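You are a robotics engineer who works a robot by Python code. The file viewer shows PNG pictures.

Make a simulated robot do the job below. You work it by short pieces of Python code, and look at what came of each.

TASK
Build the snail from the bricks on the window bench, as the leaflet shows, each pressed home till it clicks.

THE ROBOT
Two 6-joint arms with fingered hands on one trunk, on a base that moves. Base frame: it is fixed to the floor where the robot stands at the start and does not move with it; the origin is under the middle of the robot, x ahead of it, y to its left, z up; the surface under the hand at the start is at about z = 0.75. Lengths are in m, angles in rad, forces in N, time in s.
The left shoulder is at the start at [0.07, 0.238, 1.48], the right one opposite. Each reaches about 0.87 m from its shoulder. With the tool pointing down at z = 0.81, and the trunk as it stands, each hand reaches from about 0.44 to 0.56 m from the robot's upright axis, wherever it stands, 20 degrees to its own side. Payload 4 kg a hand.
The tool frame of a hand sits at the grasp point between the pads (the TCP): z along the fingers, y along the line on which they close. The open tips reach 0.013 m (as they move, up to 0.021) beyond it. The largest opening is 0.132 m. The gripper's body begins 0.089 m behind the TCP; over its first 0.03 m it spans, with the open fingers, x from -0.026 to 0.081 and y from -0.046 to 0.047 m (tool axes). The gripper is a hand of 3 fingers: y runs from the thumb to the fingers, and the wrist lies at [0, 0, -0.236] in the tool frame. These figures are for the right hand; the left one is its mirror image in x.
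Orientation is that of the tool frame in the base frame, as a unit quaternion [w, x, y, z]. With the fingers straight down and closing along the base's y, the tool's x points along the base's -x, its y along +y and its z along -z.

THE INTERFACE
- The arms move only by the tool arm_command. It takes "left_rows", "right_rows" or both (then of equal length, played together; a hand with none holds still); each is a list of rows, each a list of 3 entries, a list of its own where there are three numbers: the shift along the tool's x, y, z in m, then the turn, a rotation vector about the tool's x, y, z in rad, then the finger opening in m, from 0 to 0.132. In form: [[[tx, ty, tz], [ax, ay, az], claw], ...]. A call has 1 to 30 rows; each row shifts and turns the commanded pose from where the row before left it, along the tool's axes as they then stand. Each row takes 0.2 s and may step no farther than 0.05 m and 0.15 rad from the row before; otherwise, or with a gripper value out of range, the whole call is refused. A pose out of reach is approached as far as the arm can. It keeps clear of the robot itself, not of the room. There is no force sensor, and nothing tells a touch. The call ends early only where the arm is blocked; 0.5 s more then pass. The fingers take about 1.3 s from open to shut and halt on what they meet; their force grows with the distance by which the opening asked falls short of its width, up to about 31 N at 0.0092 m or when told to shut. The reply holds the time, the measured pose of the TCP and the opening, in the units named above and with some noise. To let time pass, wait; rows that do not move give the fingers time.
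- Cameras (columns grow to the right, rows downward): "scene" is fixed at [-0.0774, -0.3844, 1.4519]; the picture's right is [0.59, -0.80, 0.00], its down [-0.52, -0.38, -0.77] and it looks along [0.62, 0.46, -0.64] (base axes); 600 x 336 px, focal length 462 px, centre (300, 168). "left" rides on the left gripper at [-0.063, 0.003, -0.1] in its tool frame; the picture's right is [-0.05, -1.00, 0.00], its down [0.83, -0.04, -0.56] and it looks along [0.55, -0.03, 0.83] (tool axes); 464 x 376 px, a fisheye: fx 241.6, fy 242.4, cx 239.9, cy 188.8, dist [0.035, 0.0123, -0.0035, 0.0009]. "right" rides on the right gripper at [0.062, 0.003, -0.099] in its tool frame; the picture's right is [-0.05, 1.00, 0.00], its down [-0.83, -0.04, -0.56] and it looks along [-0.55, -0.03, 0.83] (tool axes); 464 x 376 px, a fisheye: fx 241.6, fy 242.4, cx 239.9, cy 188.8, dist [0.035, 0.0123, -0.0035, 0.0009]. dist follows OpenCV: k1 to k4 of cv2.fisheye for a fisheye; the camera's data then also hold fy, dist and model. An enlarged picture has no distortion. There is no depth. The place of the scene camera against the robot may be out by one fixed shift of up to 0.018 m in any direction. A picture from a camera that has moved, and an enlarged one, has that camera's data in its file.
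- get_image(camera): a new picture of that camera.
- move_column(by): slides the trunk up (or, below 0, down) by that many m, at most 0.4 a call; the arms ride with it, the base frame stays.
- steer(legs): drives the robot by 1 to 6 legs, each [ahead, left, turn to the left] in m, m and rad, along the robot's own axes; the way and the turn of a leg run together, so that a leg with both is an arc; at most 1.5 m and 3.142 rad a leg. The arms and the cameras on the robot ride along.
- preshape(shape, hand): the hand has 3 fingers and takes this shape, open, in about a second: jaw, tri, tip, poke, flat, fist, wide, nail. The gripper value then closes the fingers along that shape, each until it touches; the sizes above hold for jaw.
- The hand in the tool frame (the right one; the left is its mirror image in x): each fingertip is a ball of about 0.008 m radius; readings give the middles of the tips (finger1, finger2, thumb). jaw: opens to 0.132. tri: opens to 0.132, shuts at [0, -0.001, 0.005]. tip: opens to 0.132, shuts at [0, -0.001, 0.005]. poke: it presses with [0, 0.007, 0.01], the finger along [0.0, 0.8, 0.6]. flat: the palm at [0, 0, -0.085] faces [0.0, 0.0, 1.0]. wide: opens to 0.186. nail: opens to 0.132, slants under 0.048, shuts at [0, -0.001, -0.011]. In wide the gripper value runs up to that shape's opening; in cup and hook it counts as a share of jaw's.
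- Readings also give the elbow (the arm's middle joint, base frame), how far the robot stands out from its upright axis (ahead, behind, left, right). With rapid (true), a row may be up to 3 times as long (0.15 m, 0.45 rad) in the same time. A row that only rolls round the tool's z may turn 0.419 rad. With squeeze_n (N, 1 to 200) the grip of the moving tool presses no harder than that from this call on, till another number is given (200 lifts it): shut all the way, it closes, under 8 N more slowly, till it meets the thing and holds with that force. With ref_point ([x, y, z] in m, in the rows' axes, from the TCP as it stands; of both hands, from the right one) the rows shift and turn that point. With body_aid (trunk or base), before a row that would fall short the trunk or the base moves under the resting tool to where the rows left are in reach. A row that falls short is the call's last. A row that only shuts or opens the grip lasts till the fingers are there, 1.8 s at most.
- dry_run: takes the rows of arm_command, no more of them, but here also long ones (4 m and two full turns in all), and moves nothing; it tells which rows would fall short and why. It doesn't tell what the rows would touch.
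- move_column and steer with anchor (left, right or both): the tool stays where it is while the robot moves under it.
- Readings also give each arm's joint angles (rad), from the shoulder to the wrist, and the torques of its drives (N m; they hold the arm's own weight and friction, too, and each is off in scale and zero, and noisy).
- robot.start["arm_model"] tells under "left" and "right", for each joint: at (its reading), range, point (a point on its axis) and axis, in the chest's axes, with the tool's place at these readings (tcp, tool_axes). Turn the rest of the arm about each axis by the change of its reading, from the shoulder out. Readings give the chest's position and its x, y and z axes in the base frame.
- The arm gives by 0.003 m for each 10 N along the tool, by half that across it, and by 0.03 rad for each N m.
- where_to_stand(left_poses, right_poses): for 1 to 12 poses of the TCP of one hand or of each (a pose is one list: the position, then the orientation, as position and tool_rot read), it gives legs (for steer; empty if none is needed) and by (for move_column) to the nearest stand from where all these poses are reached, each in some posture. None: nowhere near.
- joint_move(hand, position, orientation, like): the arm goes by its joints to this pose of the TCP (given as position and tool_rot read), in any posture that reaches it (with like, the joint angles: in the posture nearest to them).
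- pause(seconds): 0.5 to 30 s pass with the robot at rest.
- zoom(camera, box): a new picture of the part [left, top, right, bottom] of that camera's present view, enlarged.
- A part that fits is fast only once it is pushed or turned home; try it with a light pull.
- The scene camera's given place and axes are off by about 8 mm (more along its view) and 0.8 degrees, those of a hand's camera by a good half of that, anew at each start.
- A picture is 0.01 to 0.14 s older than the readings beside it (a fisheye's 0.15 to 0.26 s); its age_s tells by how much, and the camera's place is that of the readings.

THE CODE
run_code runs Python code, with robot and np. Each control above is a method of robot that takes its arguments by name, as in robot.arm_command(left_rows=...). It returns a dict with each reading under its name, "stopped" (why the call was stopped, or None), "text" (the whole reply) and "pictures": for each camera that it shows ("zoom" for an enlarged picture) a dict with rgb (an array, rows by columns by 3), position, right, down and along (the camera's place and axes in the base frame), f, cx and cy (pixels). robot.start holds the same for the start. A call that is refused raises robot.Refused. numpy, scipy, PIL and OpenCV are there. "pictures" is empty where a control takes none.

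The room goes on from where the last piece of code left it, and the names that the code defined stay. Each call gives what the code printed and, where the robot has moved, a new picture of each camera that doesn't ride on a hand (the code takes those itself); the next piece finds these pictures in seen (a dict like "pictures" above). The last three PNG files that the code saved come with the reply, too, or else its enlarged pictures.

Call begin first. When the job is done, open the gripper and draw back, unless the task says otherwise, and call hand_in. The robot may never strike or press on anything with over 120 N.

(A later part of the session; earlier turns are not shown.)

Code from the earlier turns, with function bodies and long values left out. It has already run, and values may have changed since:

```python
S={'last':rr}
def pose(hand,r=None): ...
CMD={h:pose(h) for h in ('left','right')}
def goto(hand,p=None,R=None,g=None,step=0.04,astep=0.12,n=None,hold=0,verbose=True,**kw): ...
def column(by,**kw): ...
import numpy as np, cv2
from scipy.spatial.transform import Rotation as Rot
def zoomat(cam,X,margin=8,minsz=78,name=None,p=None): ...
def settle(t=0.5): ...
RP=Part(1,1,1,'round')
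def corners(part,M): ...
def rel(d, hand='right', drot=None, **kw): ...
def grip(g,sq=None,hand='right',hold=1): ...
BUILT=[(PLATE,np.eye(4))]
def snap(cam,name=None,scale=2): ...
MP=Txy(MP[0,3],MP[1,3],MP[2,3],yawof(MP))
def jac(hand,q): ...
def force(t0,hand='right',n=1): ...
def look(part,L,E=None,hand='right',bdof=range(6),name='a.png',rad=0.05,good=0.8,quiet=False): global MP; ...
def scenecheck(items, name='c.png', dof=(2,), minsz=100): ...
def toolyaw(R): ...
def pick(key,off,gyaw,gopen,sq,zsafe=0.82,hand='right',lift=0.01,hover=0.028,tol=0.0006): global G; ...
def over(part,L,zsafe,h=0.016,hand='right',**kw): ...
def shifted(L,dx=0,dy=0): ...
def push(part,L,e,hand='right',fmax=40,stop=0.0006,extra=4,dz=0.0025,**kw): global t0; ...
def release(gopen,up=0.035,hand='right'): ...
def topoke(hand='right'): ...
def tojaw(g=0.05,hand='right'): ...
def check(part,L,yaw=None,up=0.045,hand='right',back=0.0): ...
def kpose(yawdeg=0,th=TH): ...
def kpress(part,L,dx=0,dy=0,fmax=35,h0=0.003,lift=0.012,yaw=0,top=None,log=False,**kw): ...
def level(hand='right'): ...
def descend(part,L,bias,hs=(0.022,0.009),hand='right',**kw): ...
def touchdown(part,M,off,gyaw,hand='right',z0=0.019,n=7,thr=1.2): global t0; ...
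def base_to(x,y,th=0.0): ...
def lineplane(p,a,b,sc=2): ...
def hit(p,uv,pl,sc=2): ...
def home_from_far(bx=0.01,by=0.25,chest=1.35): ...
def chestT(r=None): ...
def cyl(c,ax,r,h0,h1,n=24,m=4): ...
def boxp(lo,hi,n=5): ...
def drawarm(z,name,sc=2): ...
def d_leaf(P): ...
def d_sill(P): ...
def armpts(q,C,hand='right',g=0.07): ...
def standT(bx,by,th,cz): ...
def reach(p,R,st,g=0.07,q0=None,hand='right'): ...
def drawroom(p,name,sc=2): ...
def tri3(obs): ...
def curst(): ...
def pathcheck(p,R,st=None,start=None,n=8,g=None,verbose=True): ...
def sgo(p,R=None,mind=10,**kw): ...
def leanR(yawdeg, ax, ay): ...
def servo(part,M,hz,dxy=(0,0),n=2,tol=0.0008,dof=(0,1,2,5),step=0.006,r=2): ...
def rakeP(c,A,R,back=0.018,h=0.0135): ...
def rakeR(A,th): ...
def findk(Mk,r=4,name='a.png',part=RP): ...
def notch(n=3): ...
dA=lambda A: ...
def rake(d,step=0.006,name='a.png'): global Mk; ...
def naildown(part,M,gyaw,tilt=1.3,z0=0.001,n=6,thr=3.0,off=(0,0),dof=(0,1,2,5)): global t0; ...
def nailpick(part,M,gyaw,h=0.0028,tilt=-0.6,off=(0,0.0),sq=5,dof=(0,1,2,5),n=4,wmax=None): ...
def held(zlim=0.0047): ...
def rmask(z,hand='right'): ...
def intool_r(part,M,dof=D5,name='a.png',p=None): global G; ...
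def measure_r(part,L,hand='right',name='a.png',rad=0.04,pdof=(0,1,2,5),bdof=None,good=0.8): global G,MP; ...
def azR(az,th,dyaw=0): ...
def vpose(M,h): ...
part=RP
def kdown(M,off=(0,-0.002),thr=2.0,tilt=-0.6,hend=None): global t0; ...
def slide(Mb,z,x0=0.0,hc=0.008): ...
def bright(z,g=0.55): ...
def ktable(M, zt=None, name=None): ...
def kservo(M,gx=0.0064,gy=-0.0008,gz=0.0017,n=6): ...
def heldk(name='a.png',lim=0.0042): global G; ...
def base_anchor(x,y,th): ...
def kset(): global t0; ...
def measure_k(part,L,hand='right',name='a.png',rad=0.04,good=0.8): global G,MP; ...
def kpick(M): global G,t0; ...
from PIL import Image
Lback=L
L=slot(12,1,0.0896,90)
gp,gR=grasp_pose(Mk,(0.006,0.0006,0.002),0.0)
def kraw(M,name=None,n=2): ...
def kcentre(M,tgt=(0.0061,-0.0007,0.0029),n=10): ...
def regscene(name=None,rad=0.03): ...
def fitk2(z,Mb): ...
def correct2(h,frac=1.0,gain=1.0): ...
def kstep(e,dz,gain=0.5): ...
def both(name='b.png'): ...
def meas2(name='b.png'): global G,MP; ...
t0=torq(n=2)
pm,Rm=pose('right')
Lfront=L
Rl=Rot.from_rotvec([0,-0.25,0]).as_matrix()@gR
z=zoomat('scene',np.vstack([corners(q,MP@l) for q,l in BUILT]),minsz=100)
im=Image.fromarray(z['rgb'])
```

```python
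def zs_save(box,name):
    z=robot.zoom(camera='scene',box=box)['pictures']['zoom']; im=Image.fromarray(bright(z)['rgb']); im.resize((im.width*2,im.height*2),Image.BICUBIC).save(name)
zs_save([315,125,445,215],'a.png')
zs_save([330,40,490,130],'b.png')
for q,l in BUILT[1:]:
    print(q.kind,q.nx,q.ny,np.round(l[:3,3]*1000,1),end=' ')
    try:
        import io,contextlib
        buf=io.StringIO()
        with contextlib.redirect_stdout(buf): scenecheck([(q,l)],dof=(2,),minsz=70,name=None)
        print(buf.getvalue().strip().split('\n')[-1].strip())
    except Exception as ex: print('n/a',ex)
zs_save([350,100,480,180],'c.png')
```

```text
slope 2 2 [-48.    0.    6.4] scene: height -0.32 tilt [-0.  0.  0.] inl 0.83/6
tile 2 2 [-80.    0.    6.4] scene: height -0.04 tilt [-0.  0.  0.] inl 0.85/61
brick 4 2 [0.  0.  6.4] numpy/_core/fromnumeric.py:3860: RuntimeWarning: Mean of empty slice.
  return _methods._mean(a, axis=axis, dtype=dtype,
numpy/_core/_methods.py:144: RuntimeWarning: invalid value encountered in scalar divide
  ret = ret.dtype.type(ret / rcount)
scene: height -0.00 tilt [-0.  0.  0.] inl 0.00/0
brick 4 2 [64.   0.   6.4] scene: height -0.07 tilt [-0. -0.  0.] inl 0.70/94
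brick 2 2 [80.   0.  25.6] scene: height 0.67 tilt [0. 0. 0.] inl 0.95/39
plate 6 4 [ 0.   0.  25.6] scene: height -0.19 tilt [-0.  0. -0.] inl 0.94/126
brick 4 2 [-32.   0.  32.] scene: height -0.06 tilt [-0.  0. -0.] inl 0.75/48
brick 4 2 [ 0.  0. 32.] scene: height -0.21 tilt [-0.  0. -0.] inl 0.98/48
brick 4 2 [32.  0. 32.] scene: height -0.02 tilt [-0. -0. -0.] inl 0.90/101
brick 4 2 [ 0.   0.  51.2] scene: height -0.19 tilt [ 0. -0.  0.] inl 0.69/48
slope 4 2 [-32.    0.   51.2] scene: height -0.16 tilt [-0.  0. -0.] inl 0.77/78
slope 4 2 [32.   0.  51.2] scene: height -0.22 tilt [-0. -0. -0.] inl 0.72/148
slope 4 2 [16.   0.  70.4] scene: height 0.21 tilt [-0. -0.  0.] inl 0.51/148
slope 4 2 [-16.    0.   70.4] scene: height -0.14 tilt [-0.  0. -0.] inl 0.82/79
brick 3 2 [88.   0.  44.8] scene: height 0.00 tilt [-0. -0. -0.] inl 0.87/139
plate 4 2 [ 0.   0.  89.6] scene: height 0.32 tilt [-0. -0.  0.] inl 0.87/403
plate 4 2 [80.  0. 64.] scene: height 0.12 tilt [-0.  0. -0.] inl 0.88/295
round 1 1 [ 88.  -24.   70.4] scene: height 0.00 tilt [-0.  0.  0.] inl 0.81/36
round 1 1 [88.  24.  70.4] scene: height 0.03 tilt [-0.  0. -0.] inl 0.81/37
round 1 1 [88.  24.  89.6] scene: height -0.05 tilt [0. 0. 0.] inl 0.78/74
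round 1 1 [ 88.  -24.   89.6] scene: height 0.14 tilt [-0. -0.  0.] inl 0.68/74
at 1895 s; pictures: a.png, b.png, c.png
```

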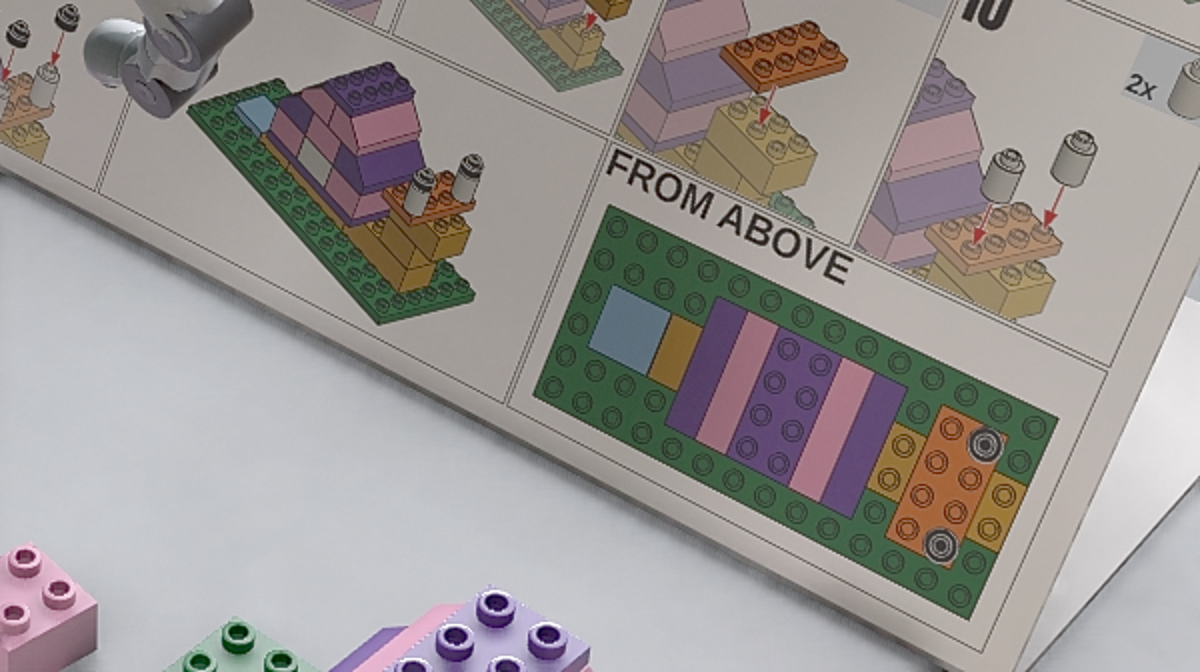

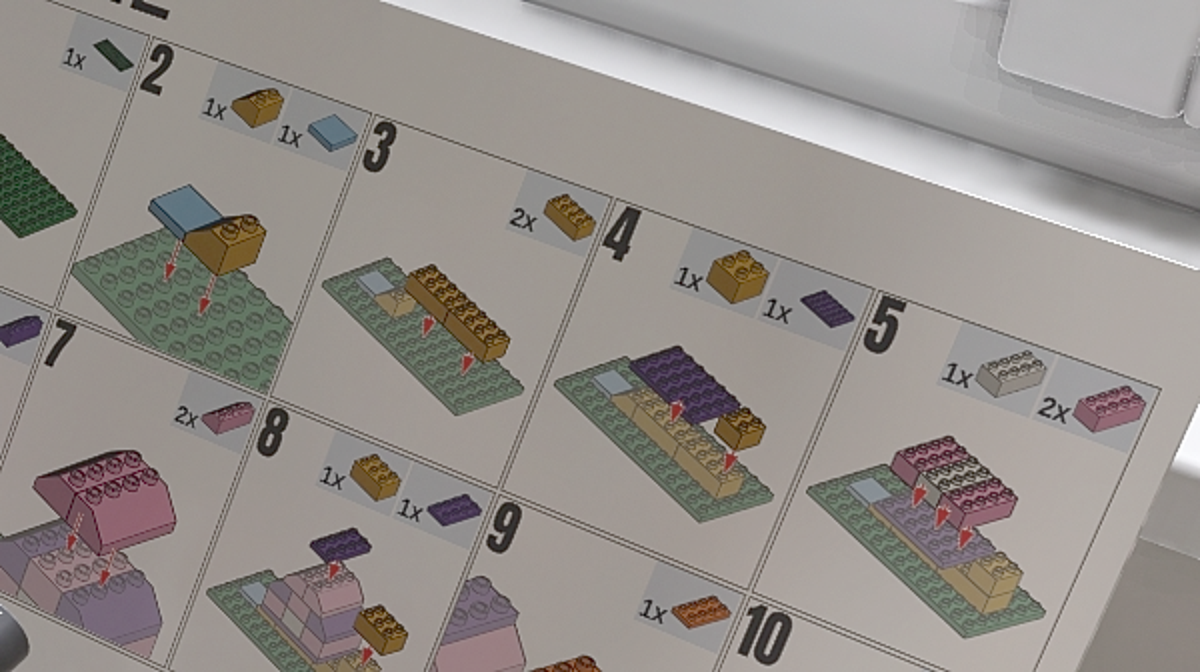

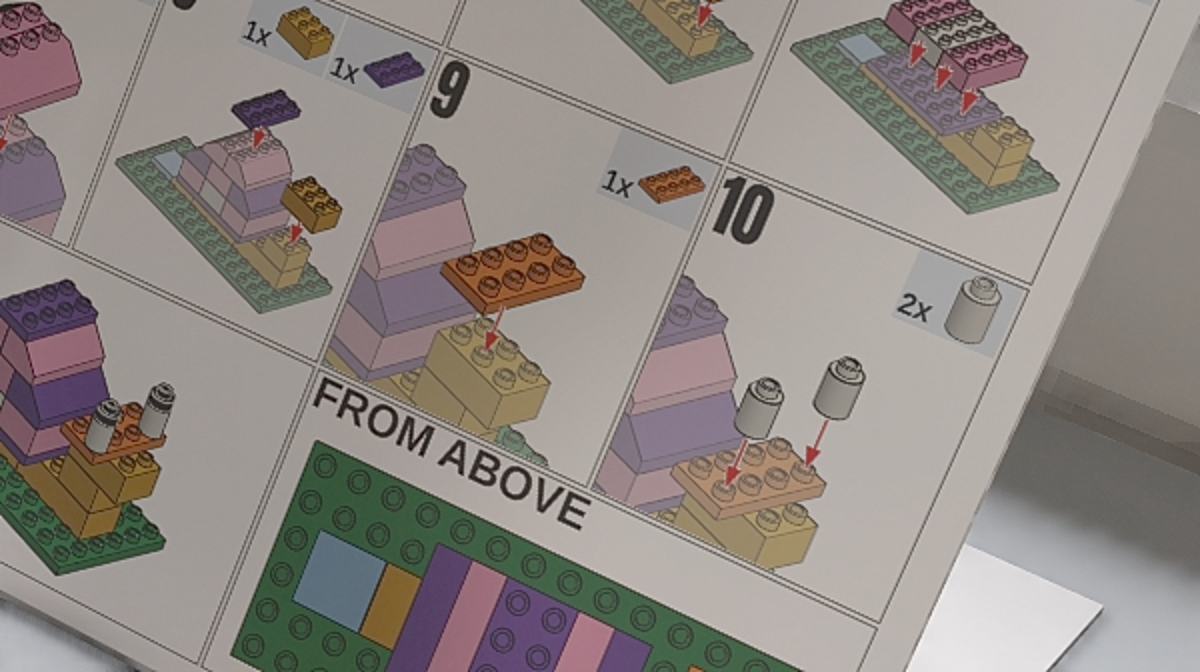

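```python
Rv=Rot.from_rotvec(gR[:,1]*np.radians(-58)).as_matrix()@gR; print(np.round(Rv,2))
pv=(MP@Lfront)[:3,3]+[-0.03,0.004,0.052]; print(pv)
q0=np.array(S['last']['right_joint angles'])
for bx,by in ((-0.12,0.10),(-0.15,0.05),(-0.18,0.10)):
    st=(bx,by,0.0,curst()[3])
    for pp in (pv,pv+[0,0.08,0],pv+[0,0.16,0]):
        q,er,a,b,c=reach(pp,Rv,st,g=0.06,q0=q0); print(bx,by,round(er*1000,1),a,b,c,np.round(q,2))
print(pose('right')[0], S['last']['stands out'])
```

```text
[[-0.52  0.14  0.84]
 [ 0.07  0.99 -0.12]
 [-0.85 -0.   -0.53]]
[ 0.3951 -0.1949  0.8897]
-0.12 0.1 0.0 ('fing', 288) ('fing', 489) ('cam', 120) [-0.31  0.13  0.    2.03 -0.13 -0.73 -1.28]
-0.12 0.1 0.0 ('fing', 293) ('fing', 494) ('cam', 120) [-0.31 -0.26  0.    2.02 -0.29 -0.68 -1.53]
-0.12 0.1 30.4 ('fing', 288) ('fing', 496) ('cam', 110) [-0.32 -0.4   0.    1.96 -0.17 -0.6  -1.75]
-0.15 0.05 0.0 ('fing', 288) ('fing', 489) ('cam', 120) [-0.21 -0.1   0.    1.95 -0.23 -0.73 -1.42]
-0.15 0.05 5.4 ('fing', 292) ('fing', 494) ('cam', 118) [-0.23 -0.4   0.    1.9  -0.38 -0.64 -1.58]
-0.15 0.05 53.8 ('fing', 273) ('fing', 484) ('cam', 101) [-0.2  -0.4   0.    1.82 -0.1  -0.58 -1.79]
-0.18 0.1 0.0 ('fing', 288) ('fing', 489) ('cam', 120) [-0.12  0.1   0.    1.86 -0.11 -0.75 -1.33]
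-0.18 0.1 0.0 ('fing', 293) ('fing', 494) ('cam', 120) [-0.12 -0.21  0.    1.85 -0.31 -0.72 -1.45]
-0.18 0.1 16.4 ('fing', 295) ('fing', 497) ('cam', 115) [-0.12 -0.4   0.    1.78 -0.38 -0.63 -1.55]
[0.5487 0.0687 0.9076] [0.559, 0.261, 0.402, 0.321]
at 1895 s; pictures: none, as the robot has not moved
```

```python
st=(-0.05,0.20,0.0,curst()[3])
for pp in (pv,pv+[0,0.08,0],pv+[0,0.16,0],np.array([0.48,-0.05,0.91])):
    q,er,a,b,c=reach(pp,Rv,st,g=0.06,q0=q0); print(round(er*1000,1),a,b,c,np.round(q,2))
base_to(-0.05,0.20,0.0); settle(); CMD['right']=pose('right')
sgo([0.44,-0.12,0.915],Rv,step=0.02,g=0.07)
sgo(pv,Rv,step=0.02)
p=snap('right'); Image.fromarray(p['rgb']).resize((928,752),Image.BICUBIC).save('b.png')
z=zoomat('right',np.vstack([corners(RP,MP@Lfront),corners(RP,MP@Lback),corners(*[(q,MP@l) for q,l in BUILT if q.kind=='round'][0])]),minsz=78); im=Image.fromarray(bright(z)['rgb']); im.resize((im.width*2,im.height*2),Image.BICUBIC).save('a.png')
```

```text
0.0 ('fing', 288) ('fing', 489) ('cam', 120) [-0.62  0.75  0.    2.11 -0.23 -0.59 -0.55]
0.0 ('fing', 293) ('fing', 494) ('cam', 120) [-0.55  0.28  0.    2.18 -0.18 -0.66 -1.07]
0.0 ('fing', 298) ('fing', 499) ('cam', 120) [-0.55 -0.21  0.    2.18 -0.21 -0.62 -1.54]
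0.0 ('fing', 235) ('fing', 415) ('cam', 140) [-0.25 -0.09  0.    2.05 -0.21 -0.79 -1.44]
base [-0.0475, 0.1983, -0.003] stopped None R [0.4848, -0.0498, 0.9078] L [0.3148, 0.4567, 1.375] out [0.56, 0.269, 0.401, 0.321]
path {'err': 0, 'leaf': ('fing', 219), 'sill': ('fing', 397), 'table': ('cam', 145)} q [-0.4   0.29  0.    2.16 -0.09 -0.79 -1.15]
path {'err': 0, 'leaf': ('fing', 268), 'sill': ('fing', 455), 'table': ('cam', 120)} q [-0.63  0.74  0.    2.12 -0.23 -0.59 -0.56]
at 1902 s; pictures: scene, b.png, a.png
```

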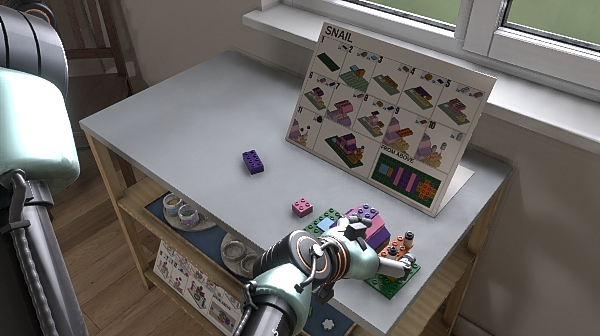

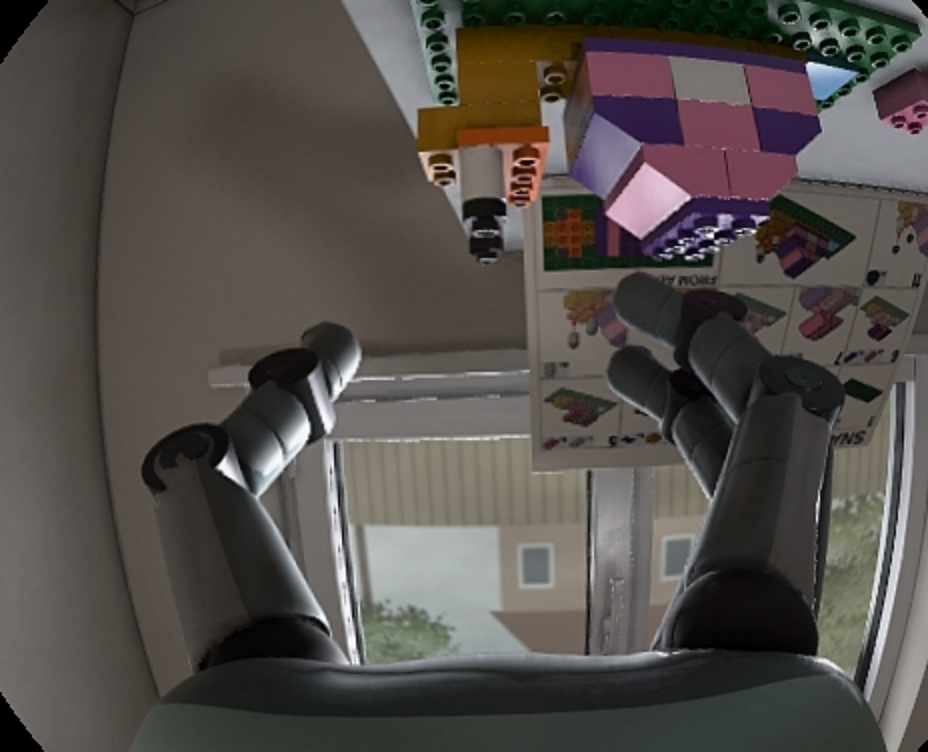

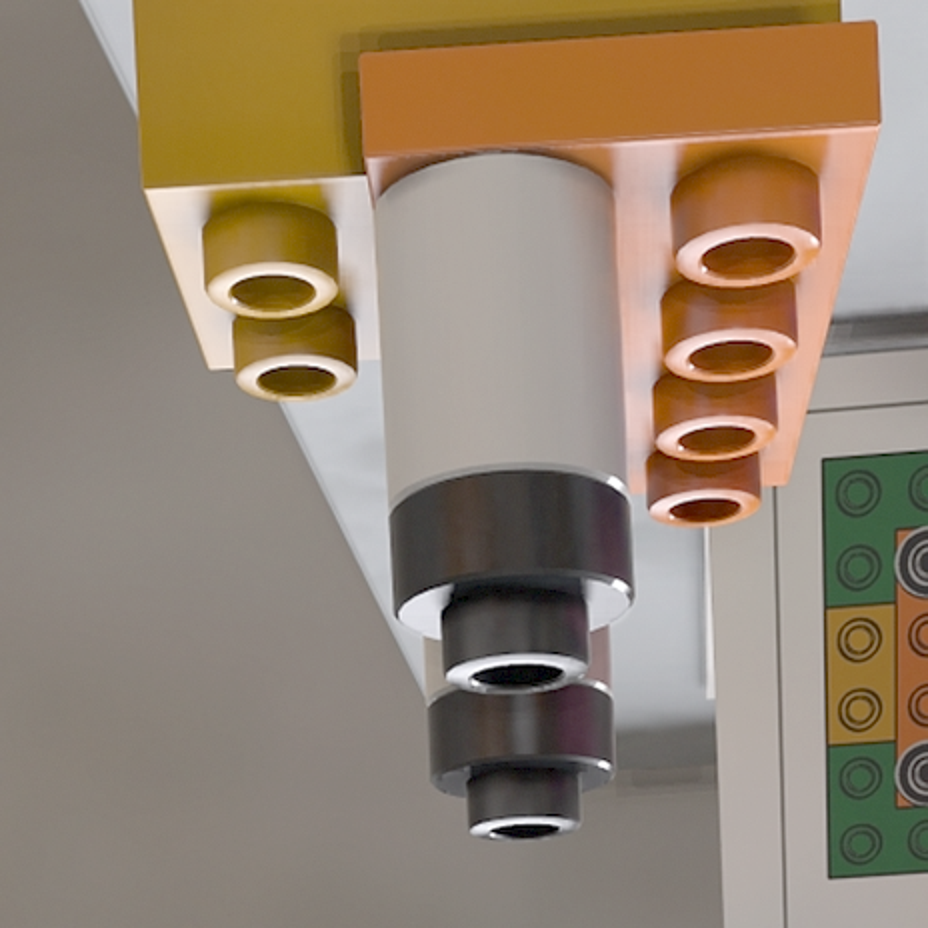

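```python
sgo(pv+[-0.01,0.04,0.0],Rv,step=0.02)
def save_up(z,name,s=2):
    im=Image.fromarray(bright(z)['rgb']).rotate(180); im.resize((int(im.width*s),int(im.height*s)),Image.BICUBIC).save(name)
z=zoomat('right',np.vstack([corners(RP,MP@Lfront),corners(RP,MP@Lback)]),minsz=70); save_up(z,'a.png')
z=zoomat('right',np.vstack([corners(q,MP@l) for q,l in BUILT if l[0,3]>0.05]),minsz=70); save_up(z,'b.png')
sgo(pv+[-0.02,0.095,0.0],Rv,step=0.02)
z=zoomat('right',np.vstack([corners(q,MP@l) for q,l in BUILT[1:] if l[0,3]<0.05]),minsz=70); save_up(z,'c.png',2.4)
```

```text
path {'err': 0, 'leaf': ('fing', 290), 'sill': ('fing', 491), 'table': ('cam', 120)} q [-0.62  0.53  0.    2.18 -0.22 -0.63 -0.79]
path {'err': 0, 'leaf': ('fing', 301), 'sill': ('fing', 504), 'table': ('cam', 120)} q [-0.62  0.19  0.    2.23 -0.21 -0.64 -1.14]
at 1905 s; pictures: scene, a.png, b.png, c.png
```

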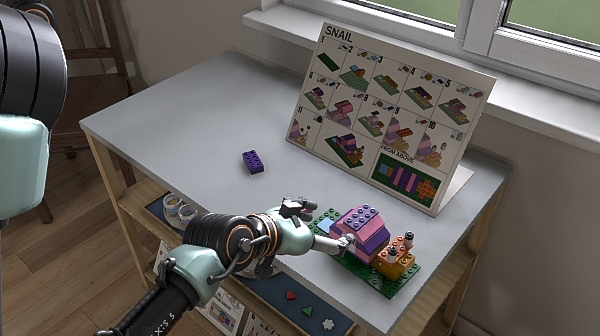

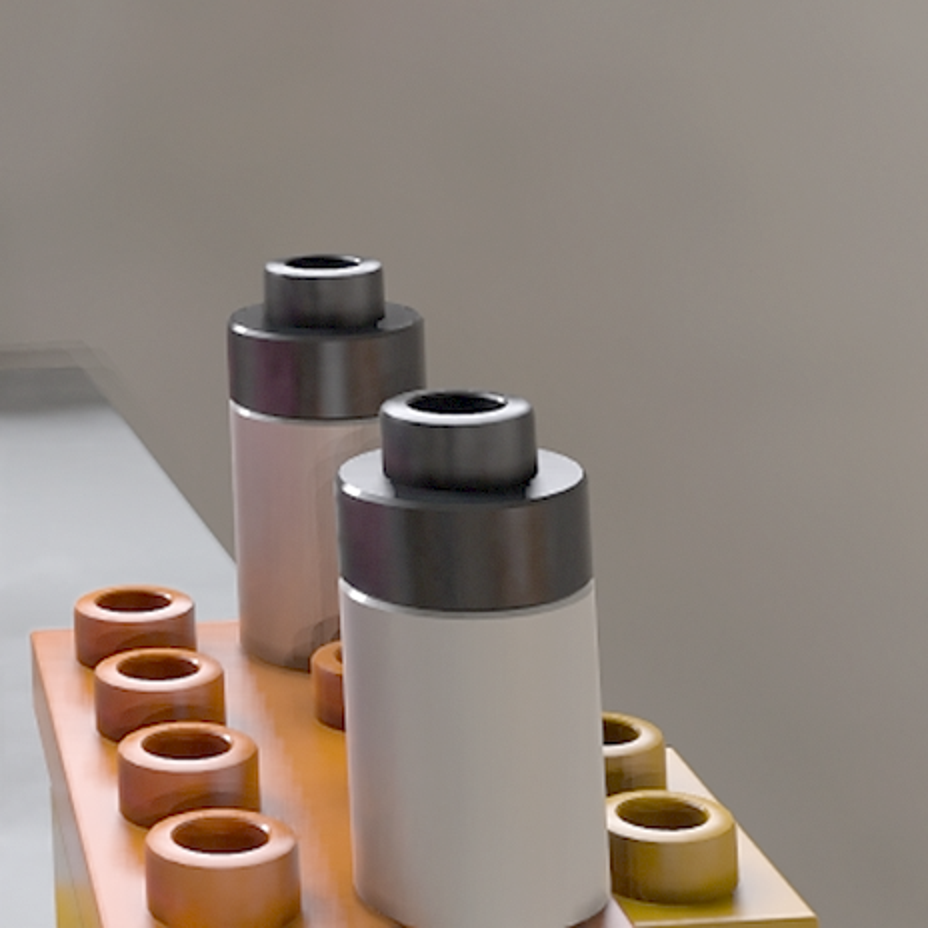

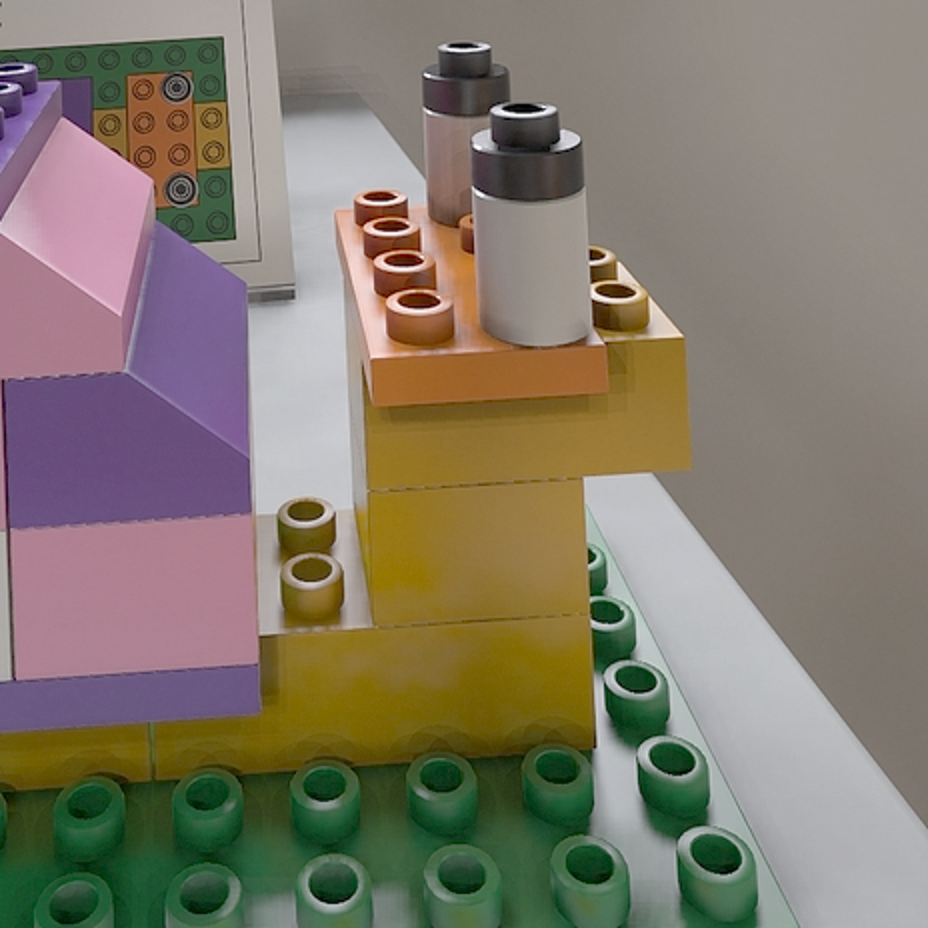

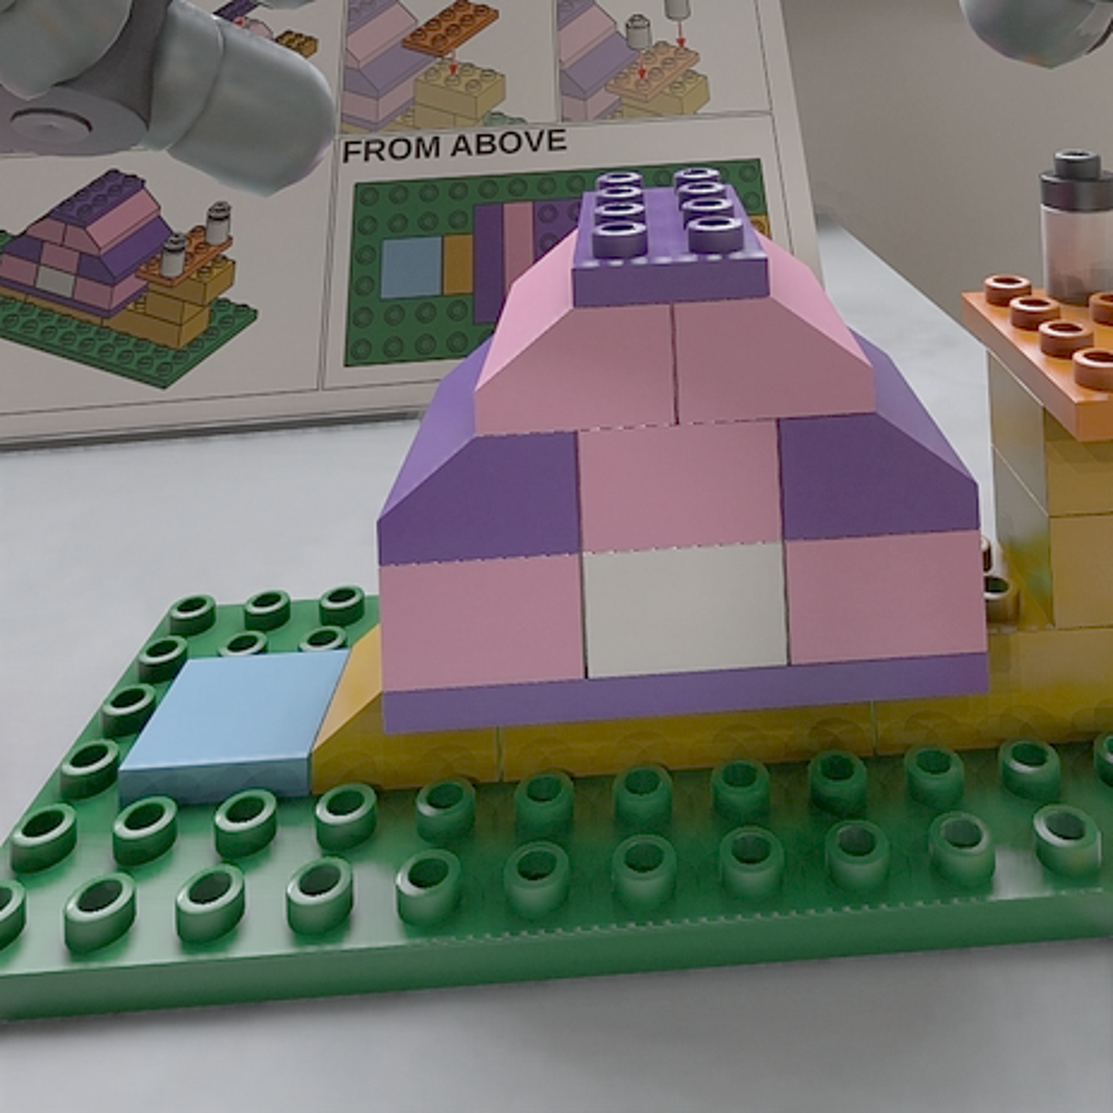

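```python
p,R=pose('right')
sgo([0.375,-0.09,1.02],Rv,step=0.03,g=0.09)
base_to(-0.05,0.32,0.0); settle(2.0); CMD['right']=pose('right')
print(S['last']['right_position'],S['last']['right_grip_width'],S['last']['left_position'],S['last']['left_grip_width'])
z=robot.zoom(camera='scene',box=[220,120,460,320])['pictures']['zoom']; im=Image.fromarray(bright(z)['rgb']); im.resize((im.width*2,im.height*2),Image.BICUBIC).save('a.png')
z=scenecheck([(RP,Lfront),(RP,Lback)],dof=(2,),minsz=56,name=None)
s0=robot.start['pictures']['scene']['rgb']; Image.fromarray(s0).resize((1200,672),Image.BICUBIC).save('b.png')
Image.fromarray(snap('scene')['rgb']).resize((1200,672),Image.BICUBIC).save('c.png')
```

```text
path {'err': np.float64(24.9), 'leaf': ('fing', 321), 'sill': ('fing', 517), 'table': ('cam', 138)} q [-0.53  0.23  0.    2.51 -0.15 -0.97 -1.19]
Traceback (most recent call last):
  File "code237", line 2, in <module>
    sgo([0.375,-0.09,1.02],Rv,step=0.03,g=0.09)
    ~~~^^^^^^^^^^^^^^^^^^^^^^^^^^^^^^^^^^^^^^^^
  File "code116", line 17, in sgo
    if w['err']>0.5 or min(w['leaf'][1],w['sill'][1])<mind: raise RuntimeError('path refused')
                                                            ^^^^^^^^^^^^^^^^^^^^^^^^^^^^^^^^^^
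RuntimeError: path refused
at 1905 s; pictures: none, as the robot has not moved
```

```python
column(0.12); settle(); CMD['right']=pose('right')
grip(0.10)
base_to(-0.05,0.32,0.0); settle(2.0); CMD['right']=pose('right')
print(S['last']['right_position'],S['last']['right_grip_width'],S['last']['left_position'],S['last']['left_grip_width'])
z=robot.zoom(camera='scene',box=[220,120,460,320])['pictures']['zoom']; im=Image.fromarray(bright(z)['rgb']); im.resize((im.width*2,im.height*2),Image.BICUBIC).save('a.png')
z=scenecheck([(RP,Lfront),(RP,Lback)],dof=(2,),minsz=56,name=None)
s0=robot.start['pictures']['scene']['rgb']; Image.fromarray(s0).resize((1200,672),Image.BICUBIC).save('b.png')
Image.fromarray(snap('scene')['rgb']).resize((1200,672),Image.BICUBIC).save('c.png')
```

```text
chest [-0.0488, 0.2002, 1.427] stopped None R [0.3764, -0.0997, 1.0095] L [0.3153, 0.4582, 1.4946]
grip 0.0987 [[11.5, 57.4, 5.2], [-11.5, 57.9, 5.2], [0.6, -59.2, 3.8]]
base [-0.0499, 0.3232, -0.007] stopped None R [0.3739, 0.0234, 1.011] L [0.3122, 0.58, 1.495] out [0.457, 0.27, 0.402, 0.369]
[0.3739, 0.023, 1.0109] 0.0987 [0.3122, 0.5796, 1.4951] 0.0297
scene plate [ 462.2 -113.3  748.2] inl 0.87
   scene: height 0.11 tilt [-0.  0. -0.] inl 0.81/74
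   scene: height -0.05 tilt [-0.  0. -0.] inl 0.84/74
at 1913 s; pictures: scene, a.png, b.png, c.png
```

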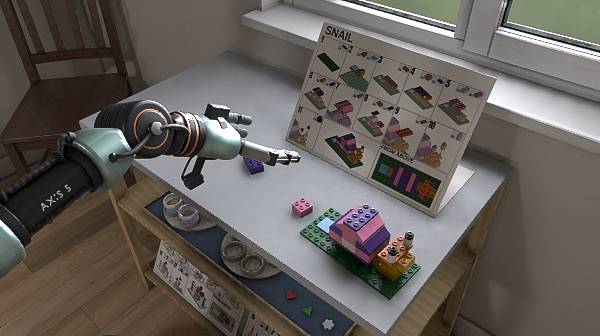

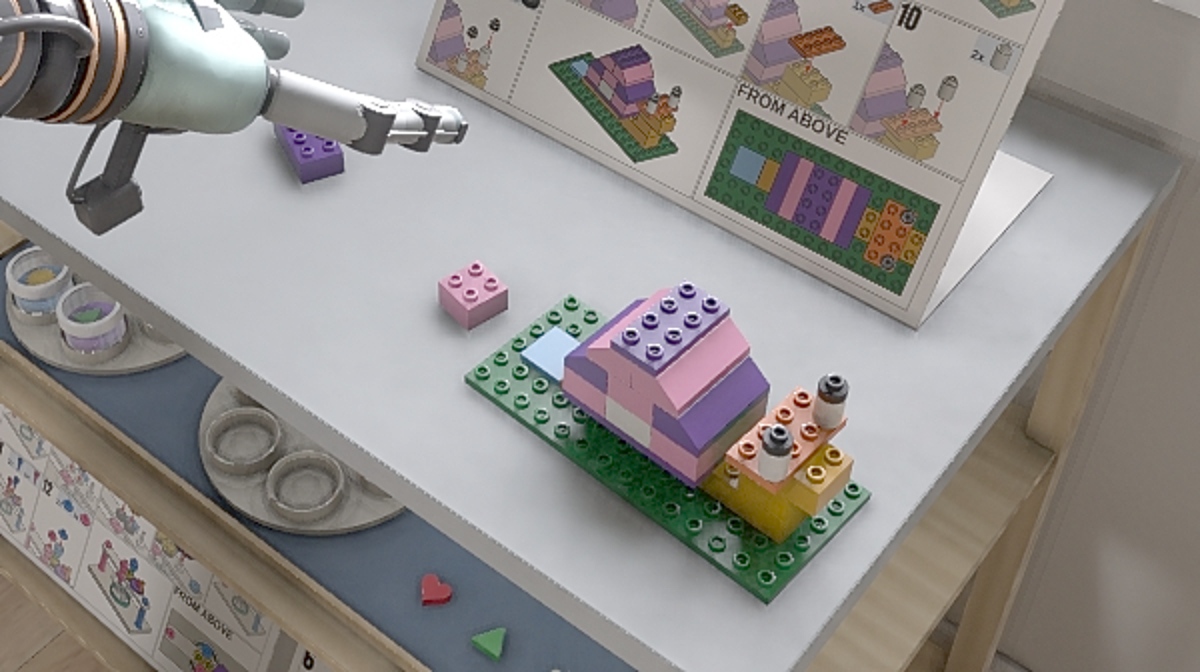

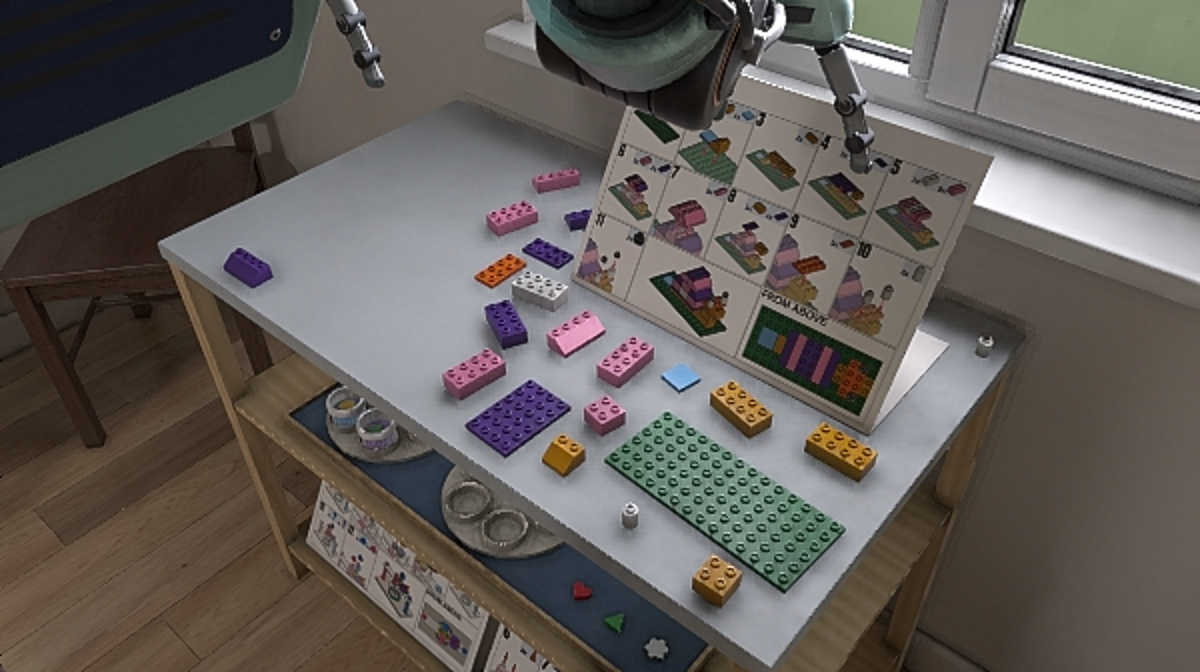

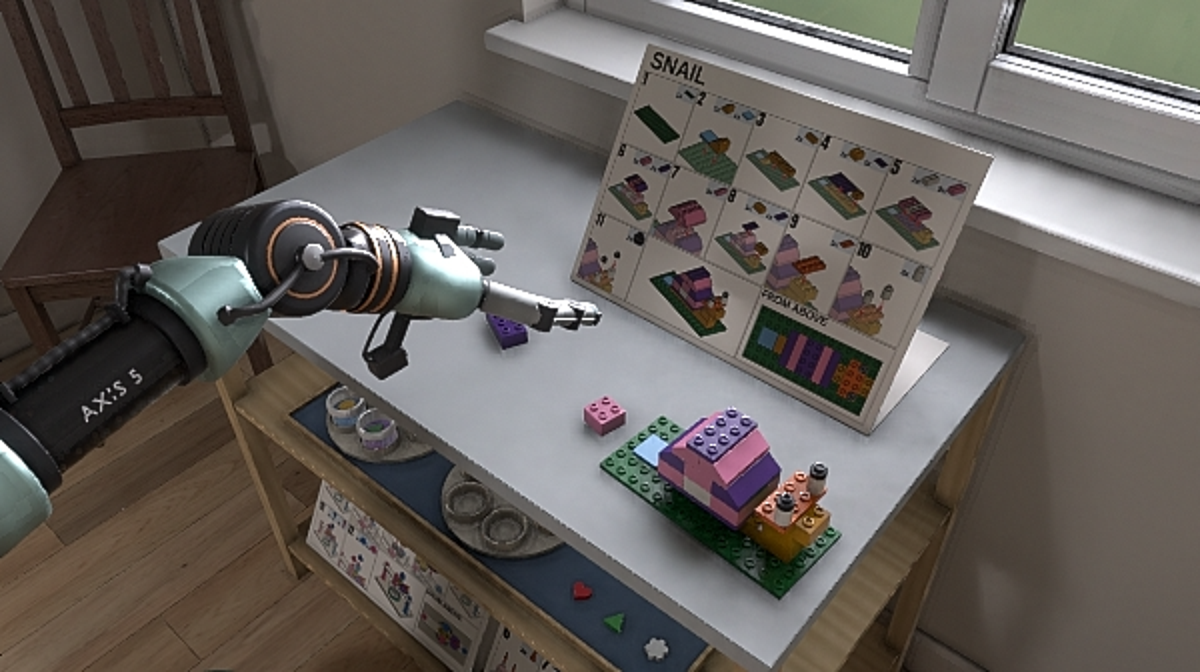

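Request:
hand_in()

```text
Handed in.
```

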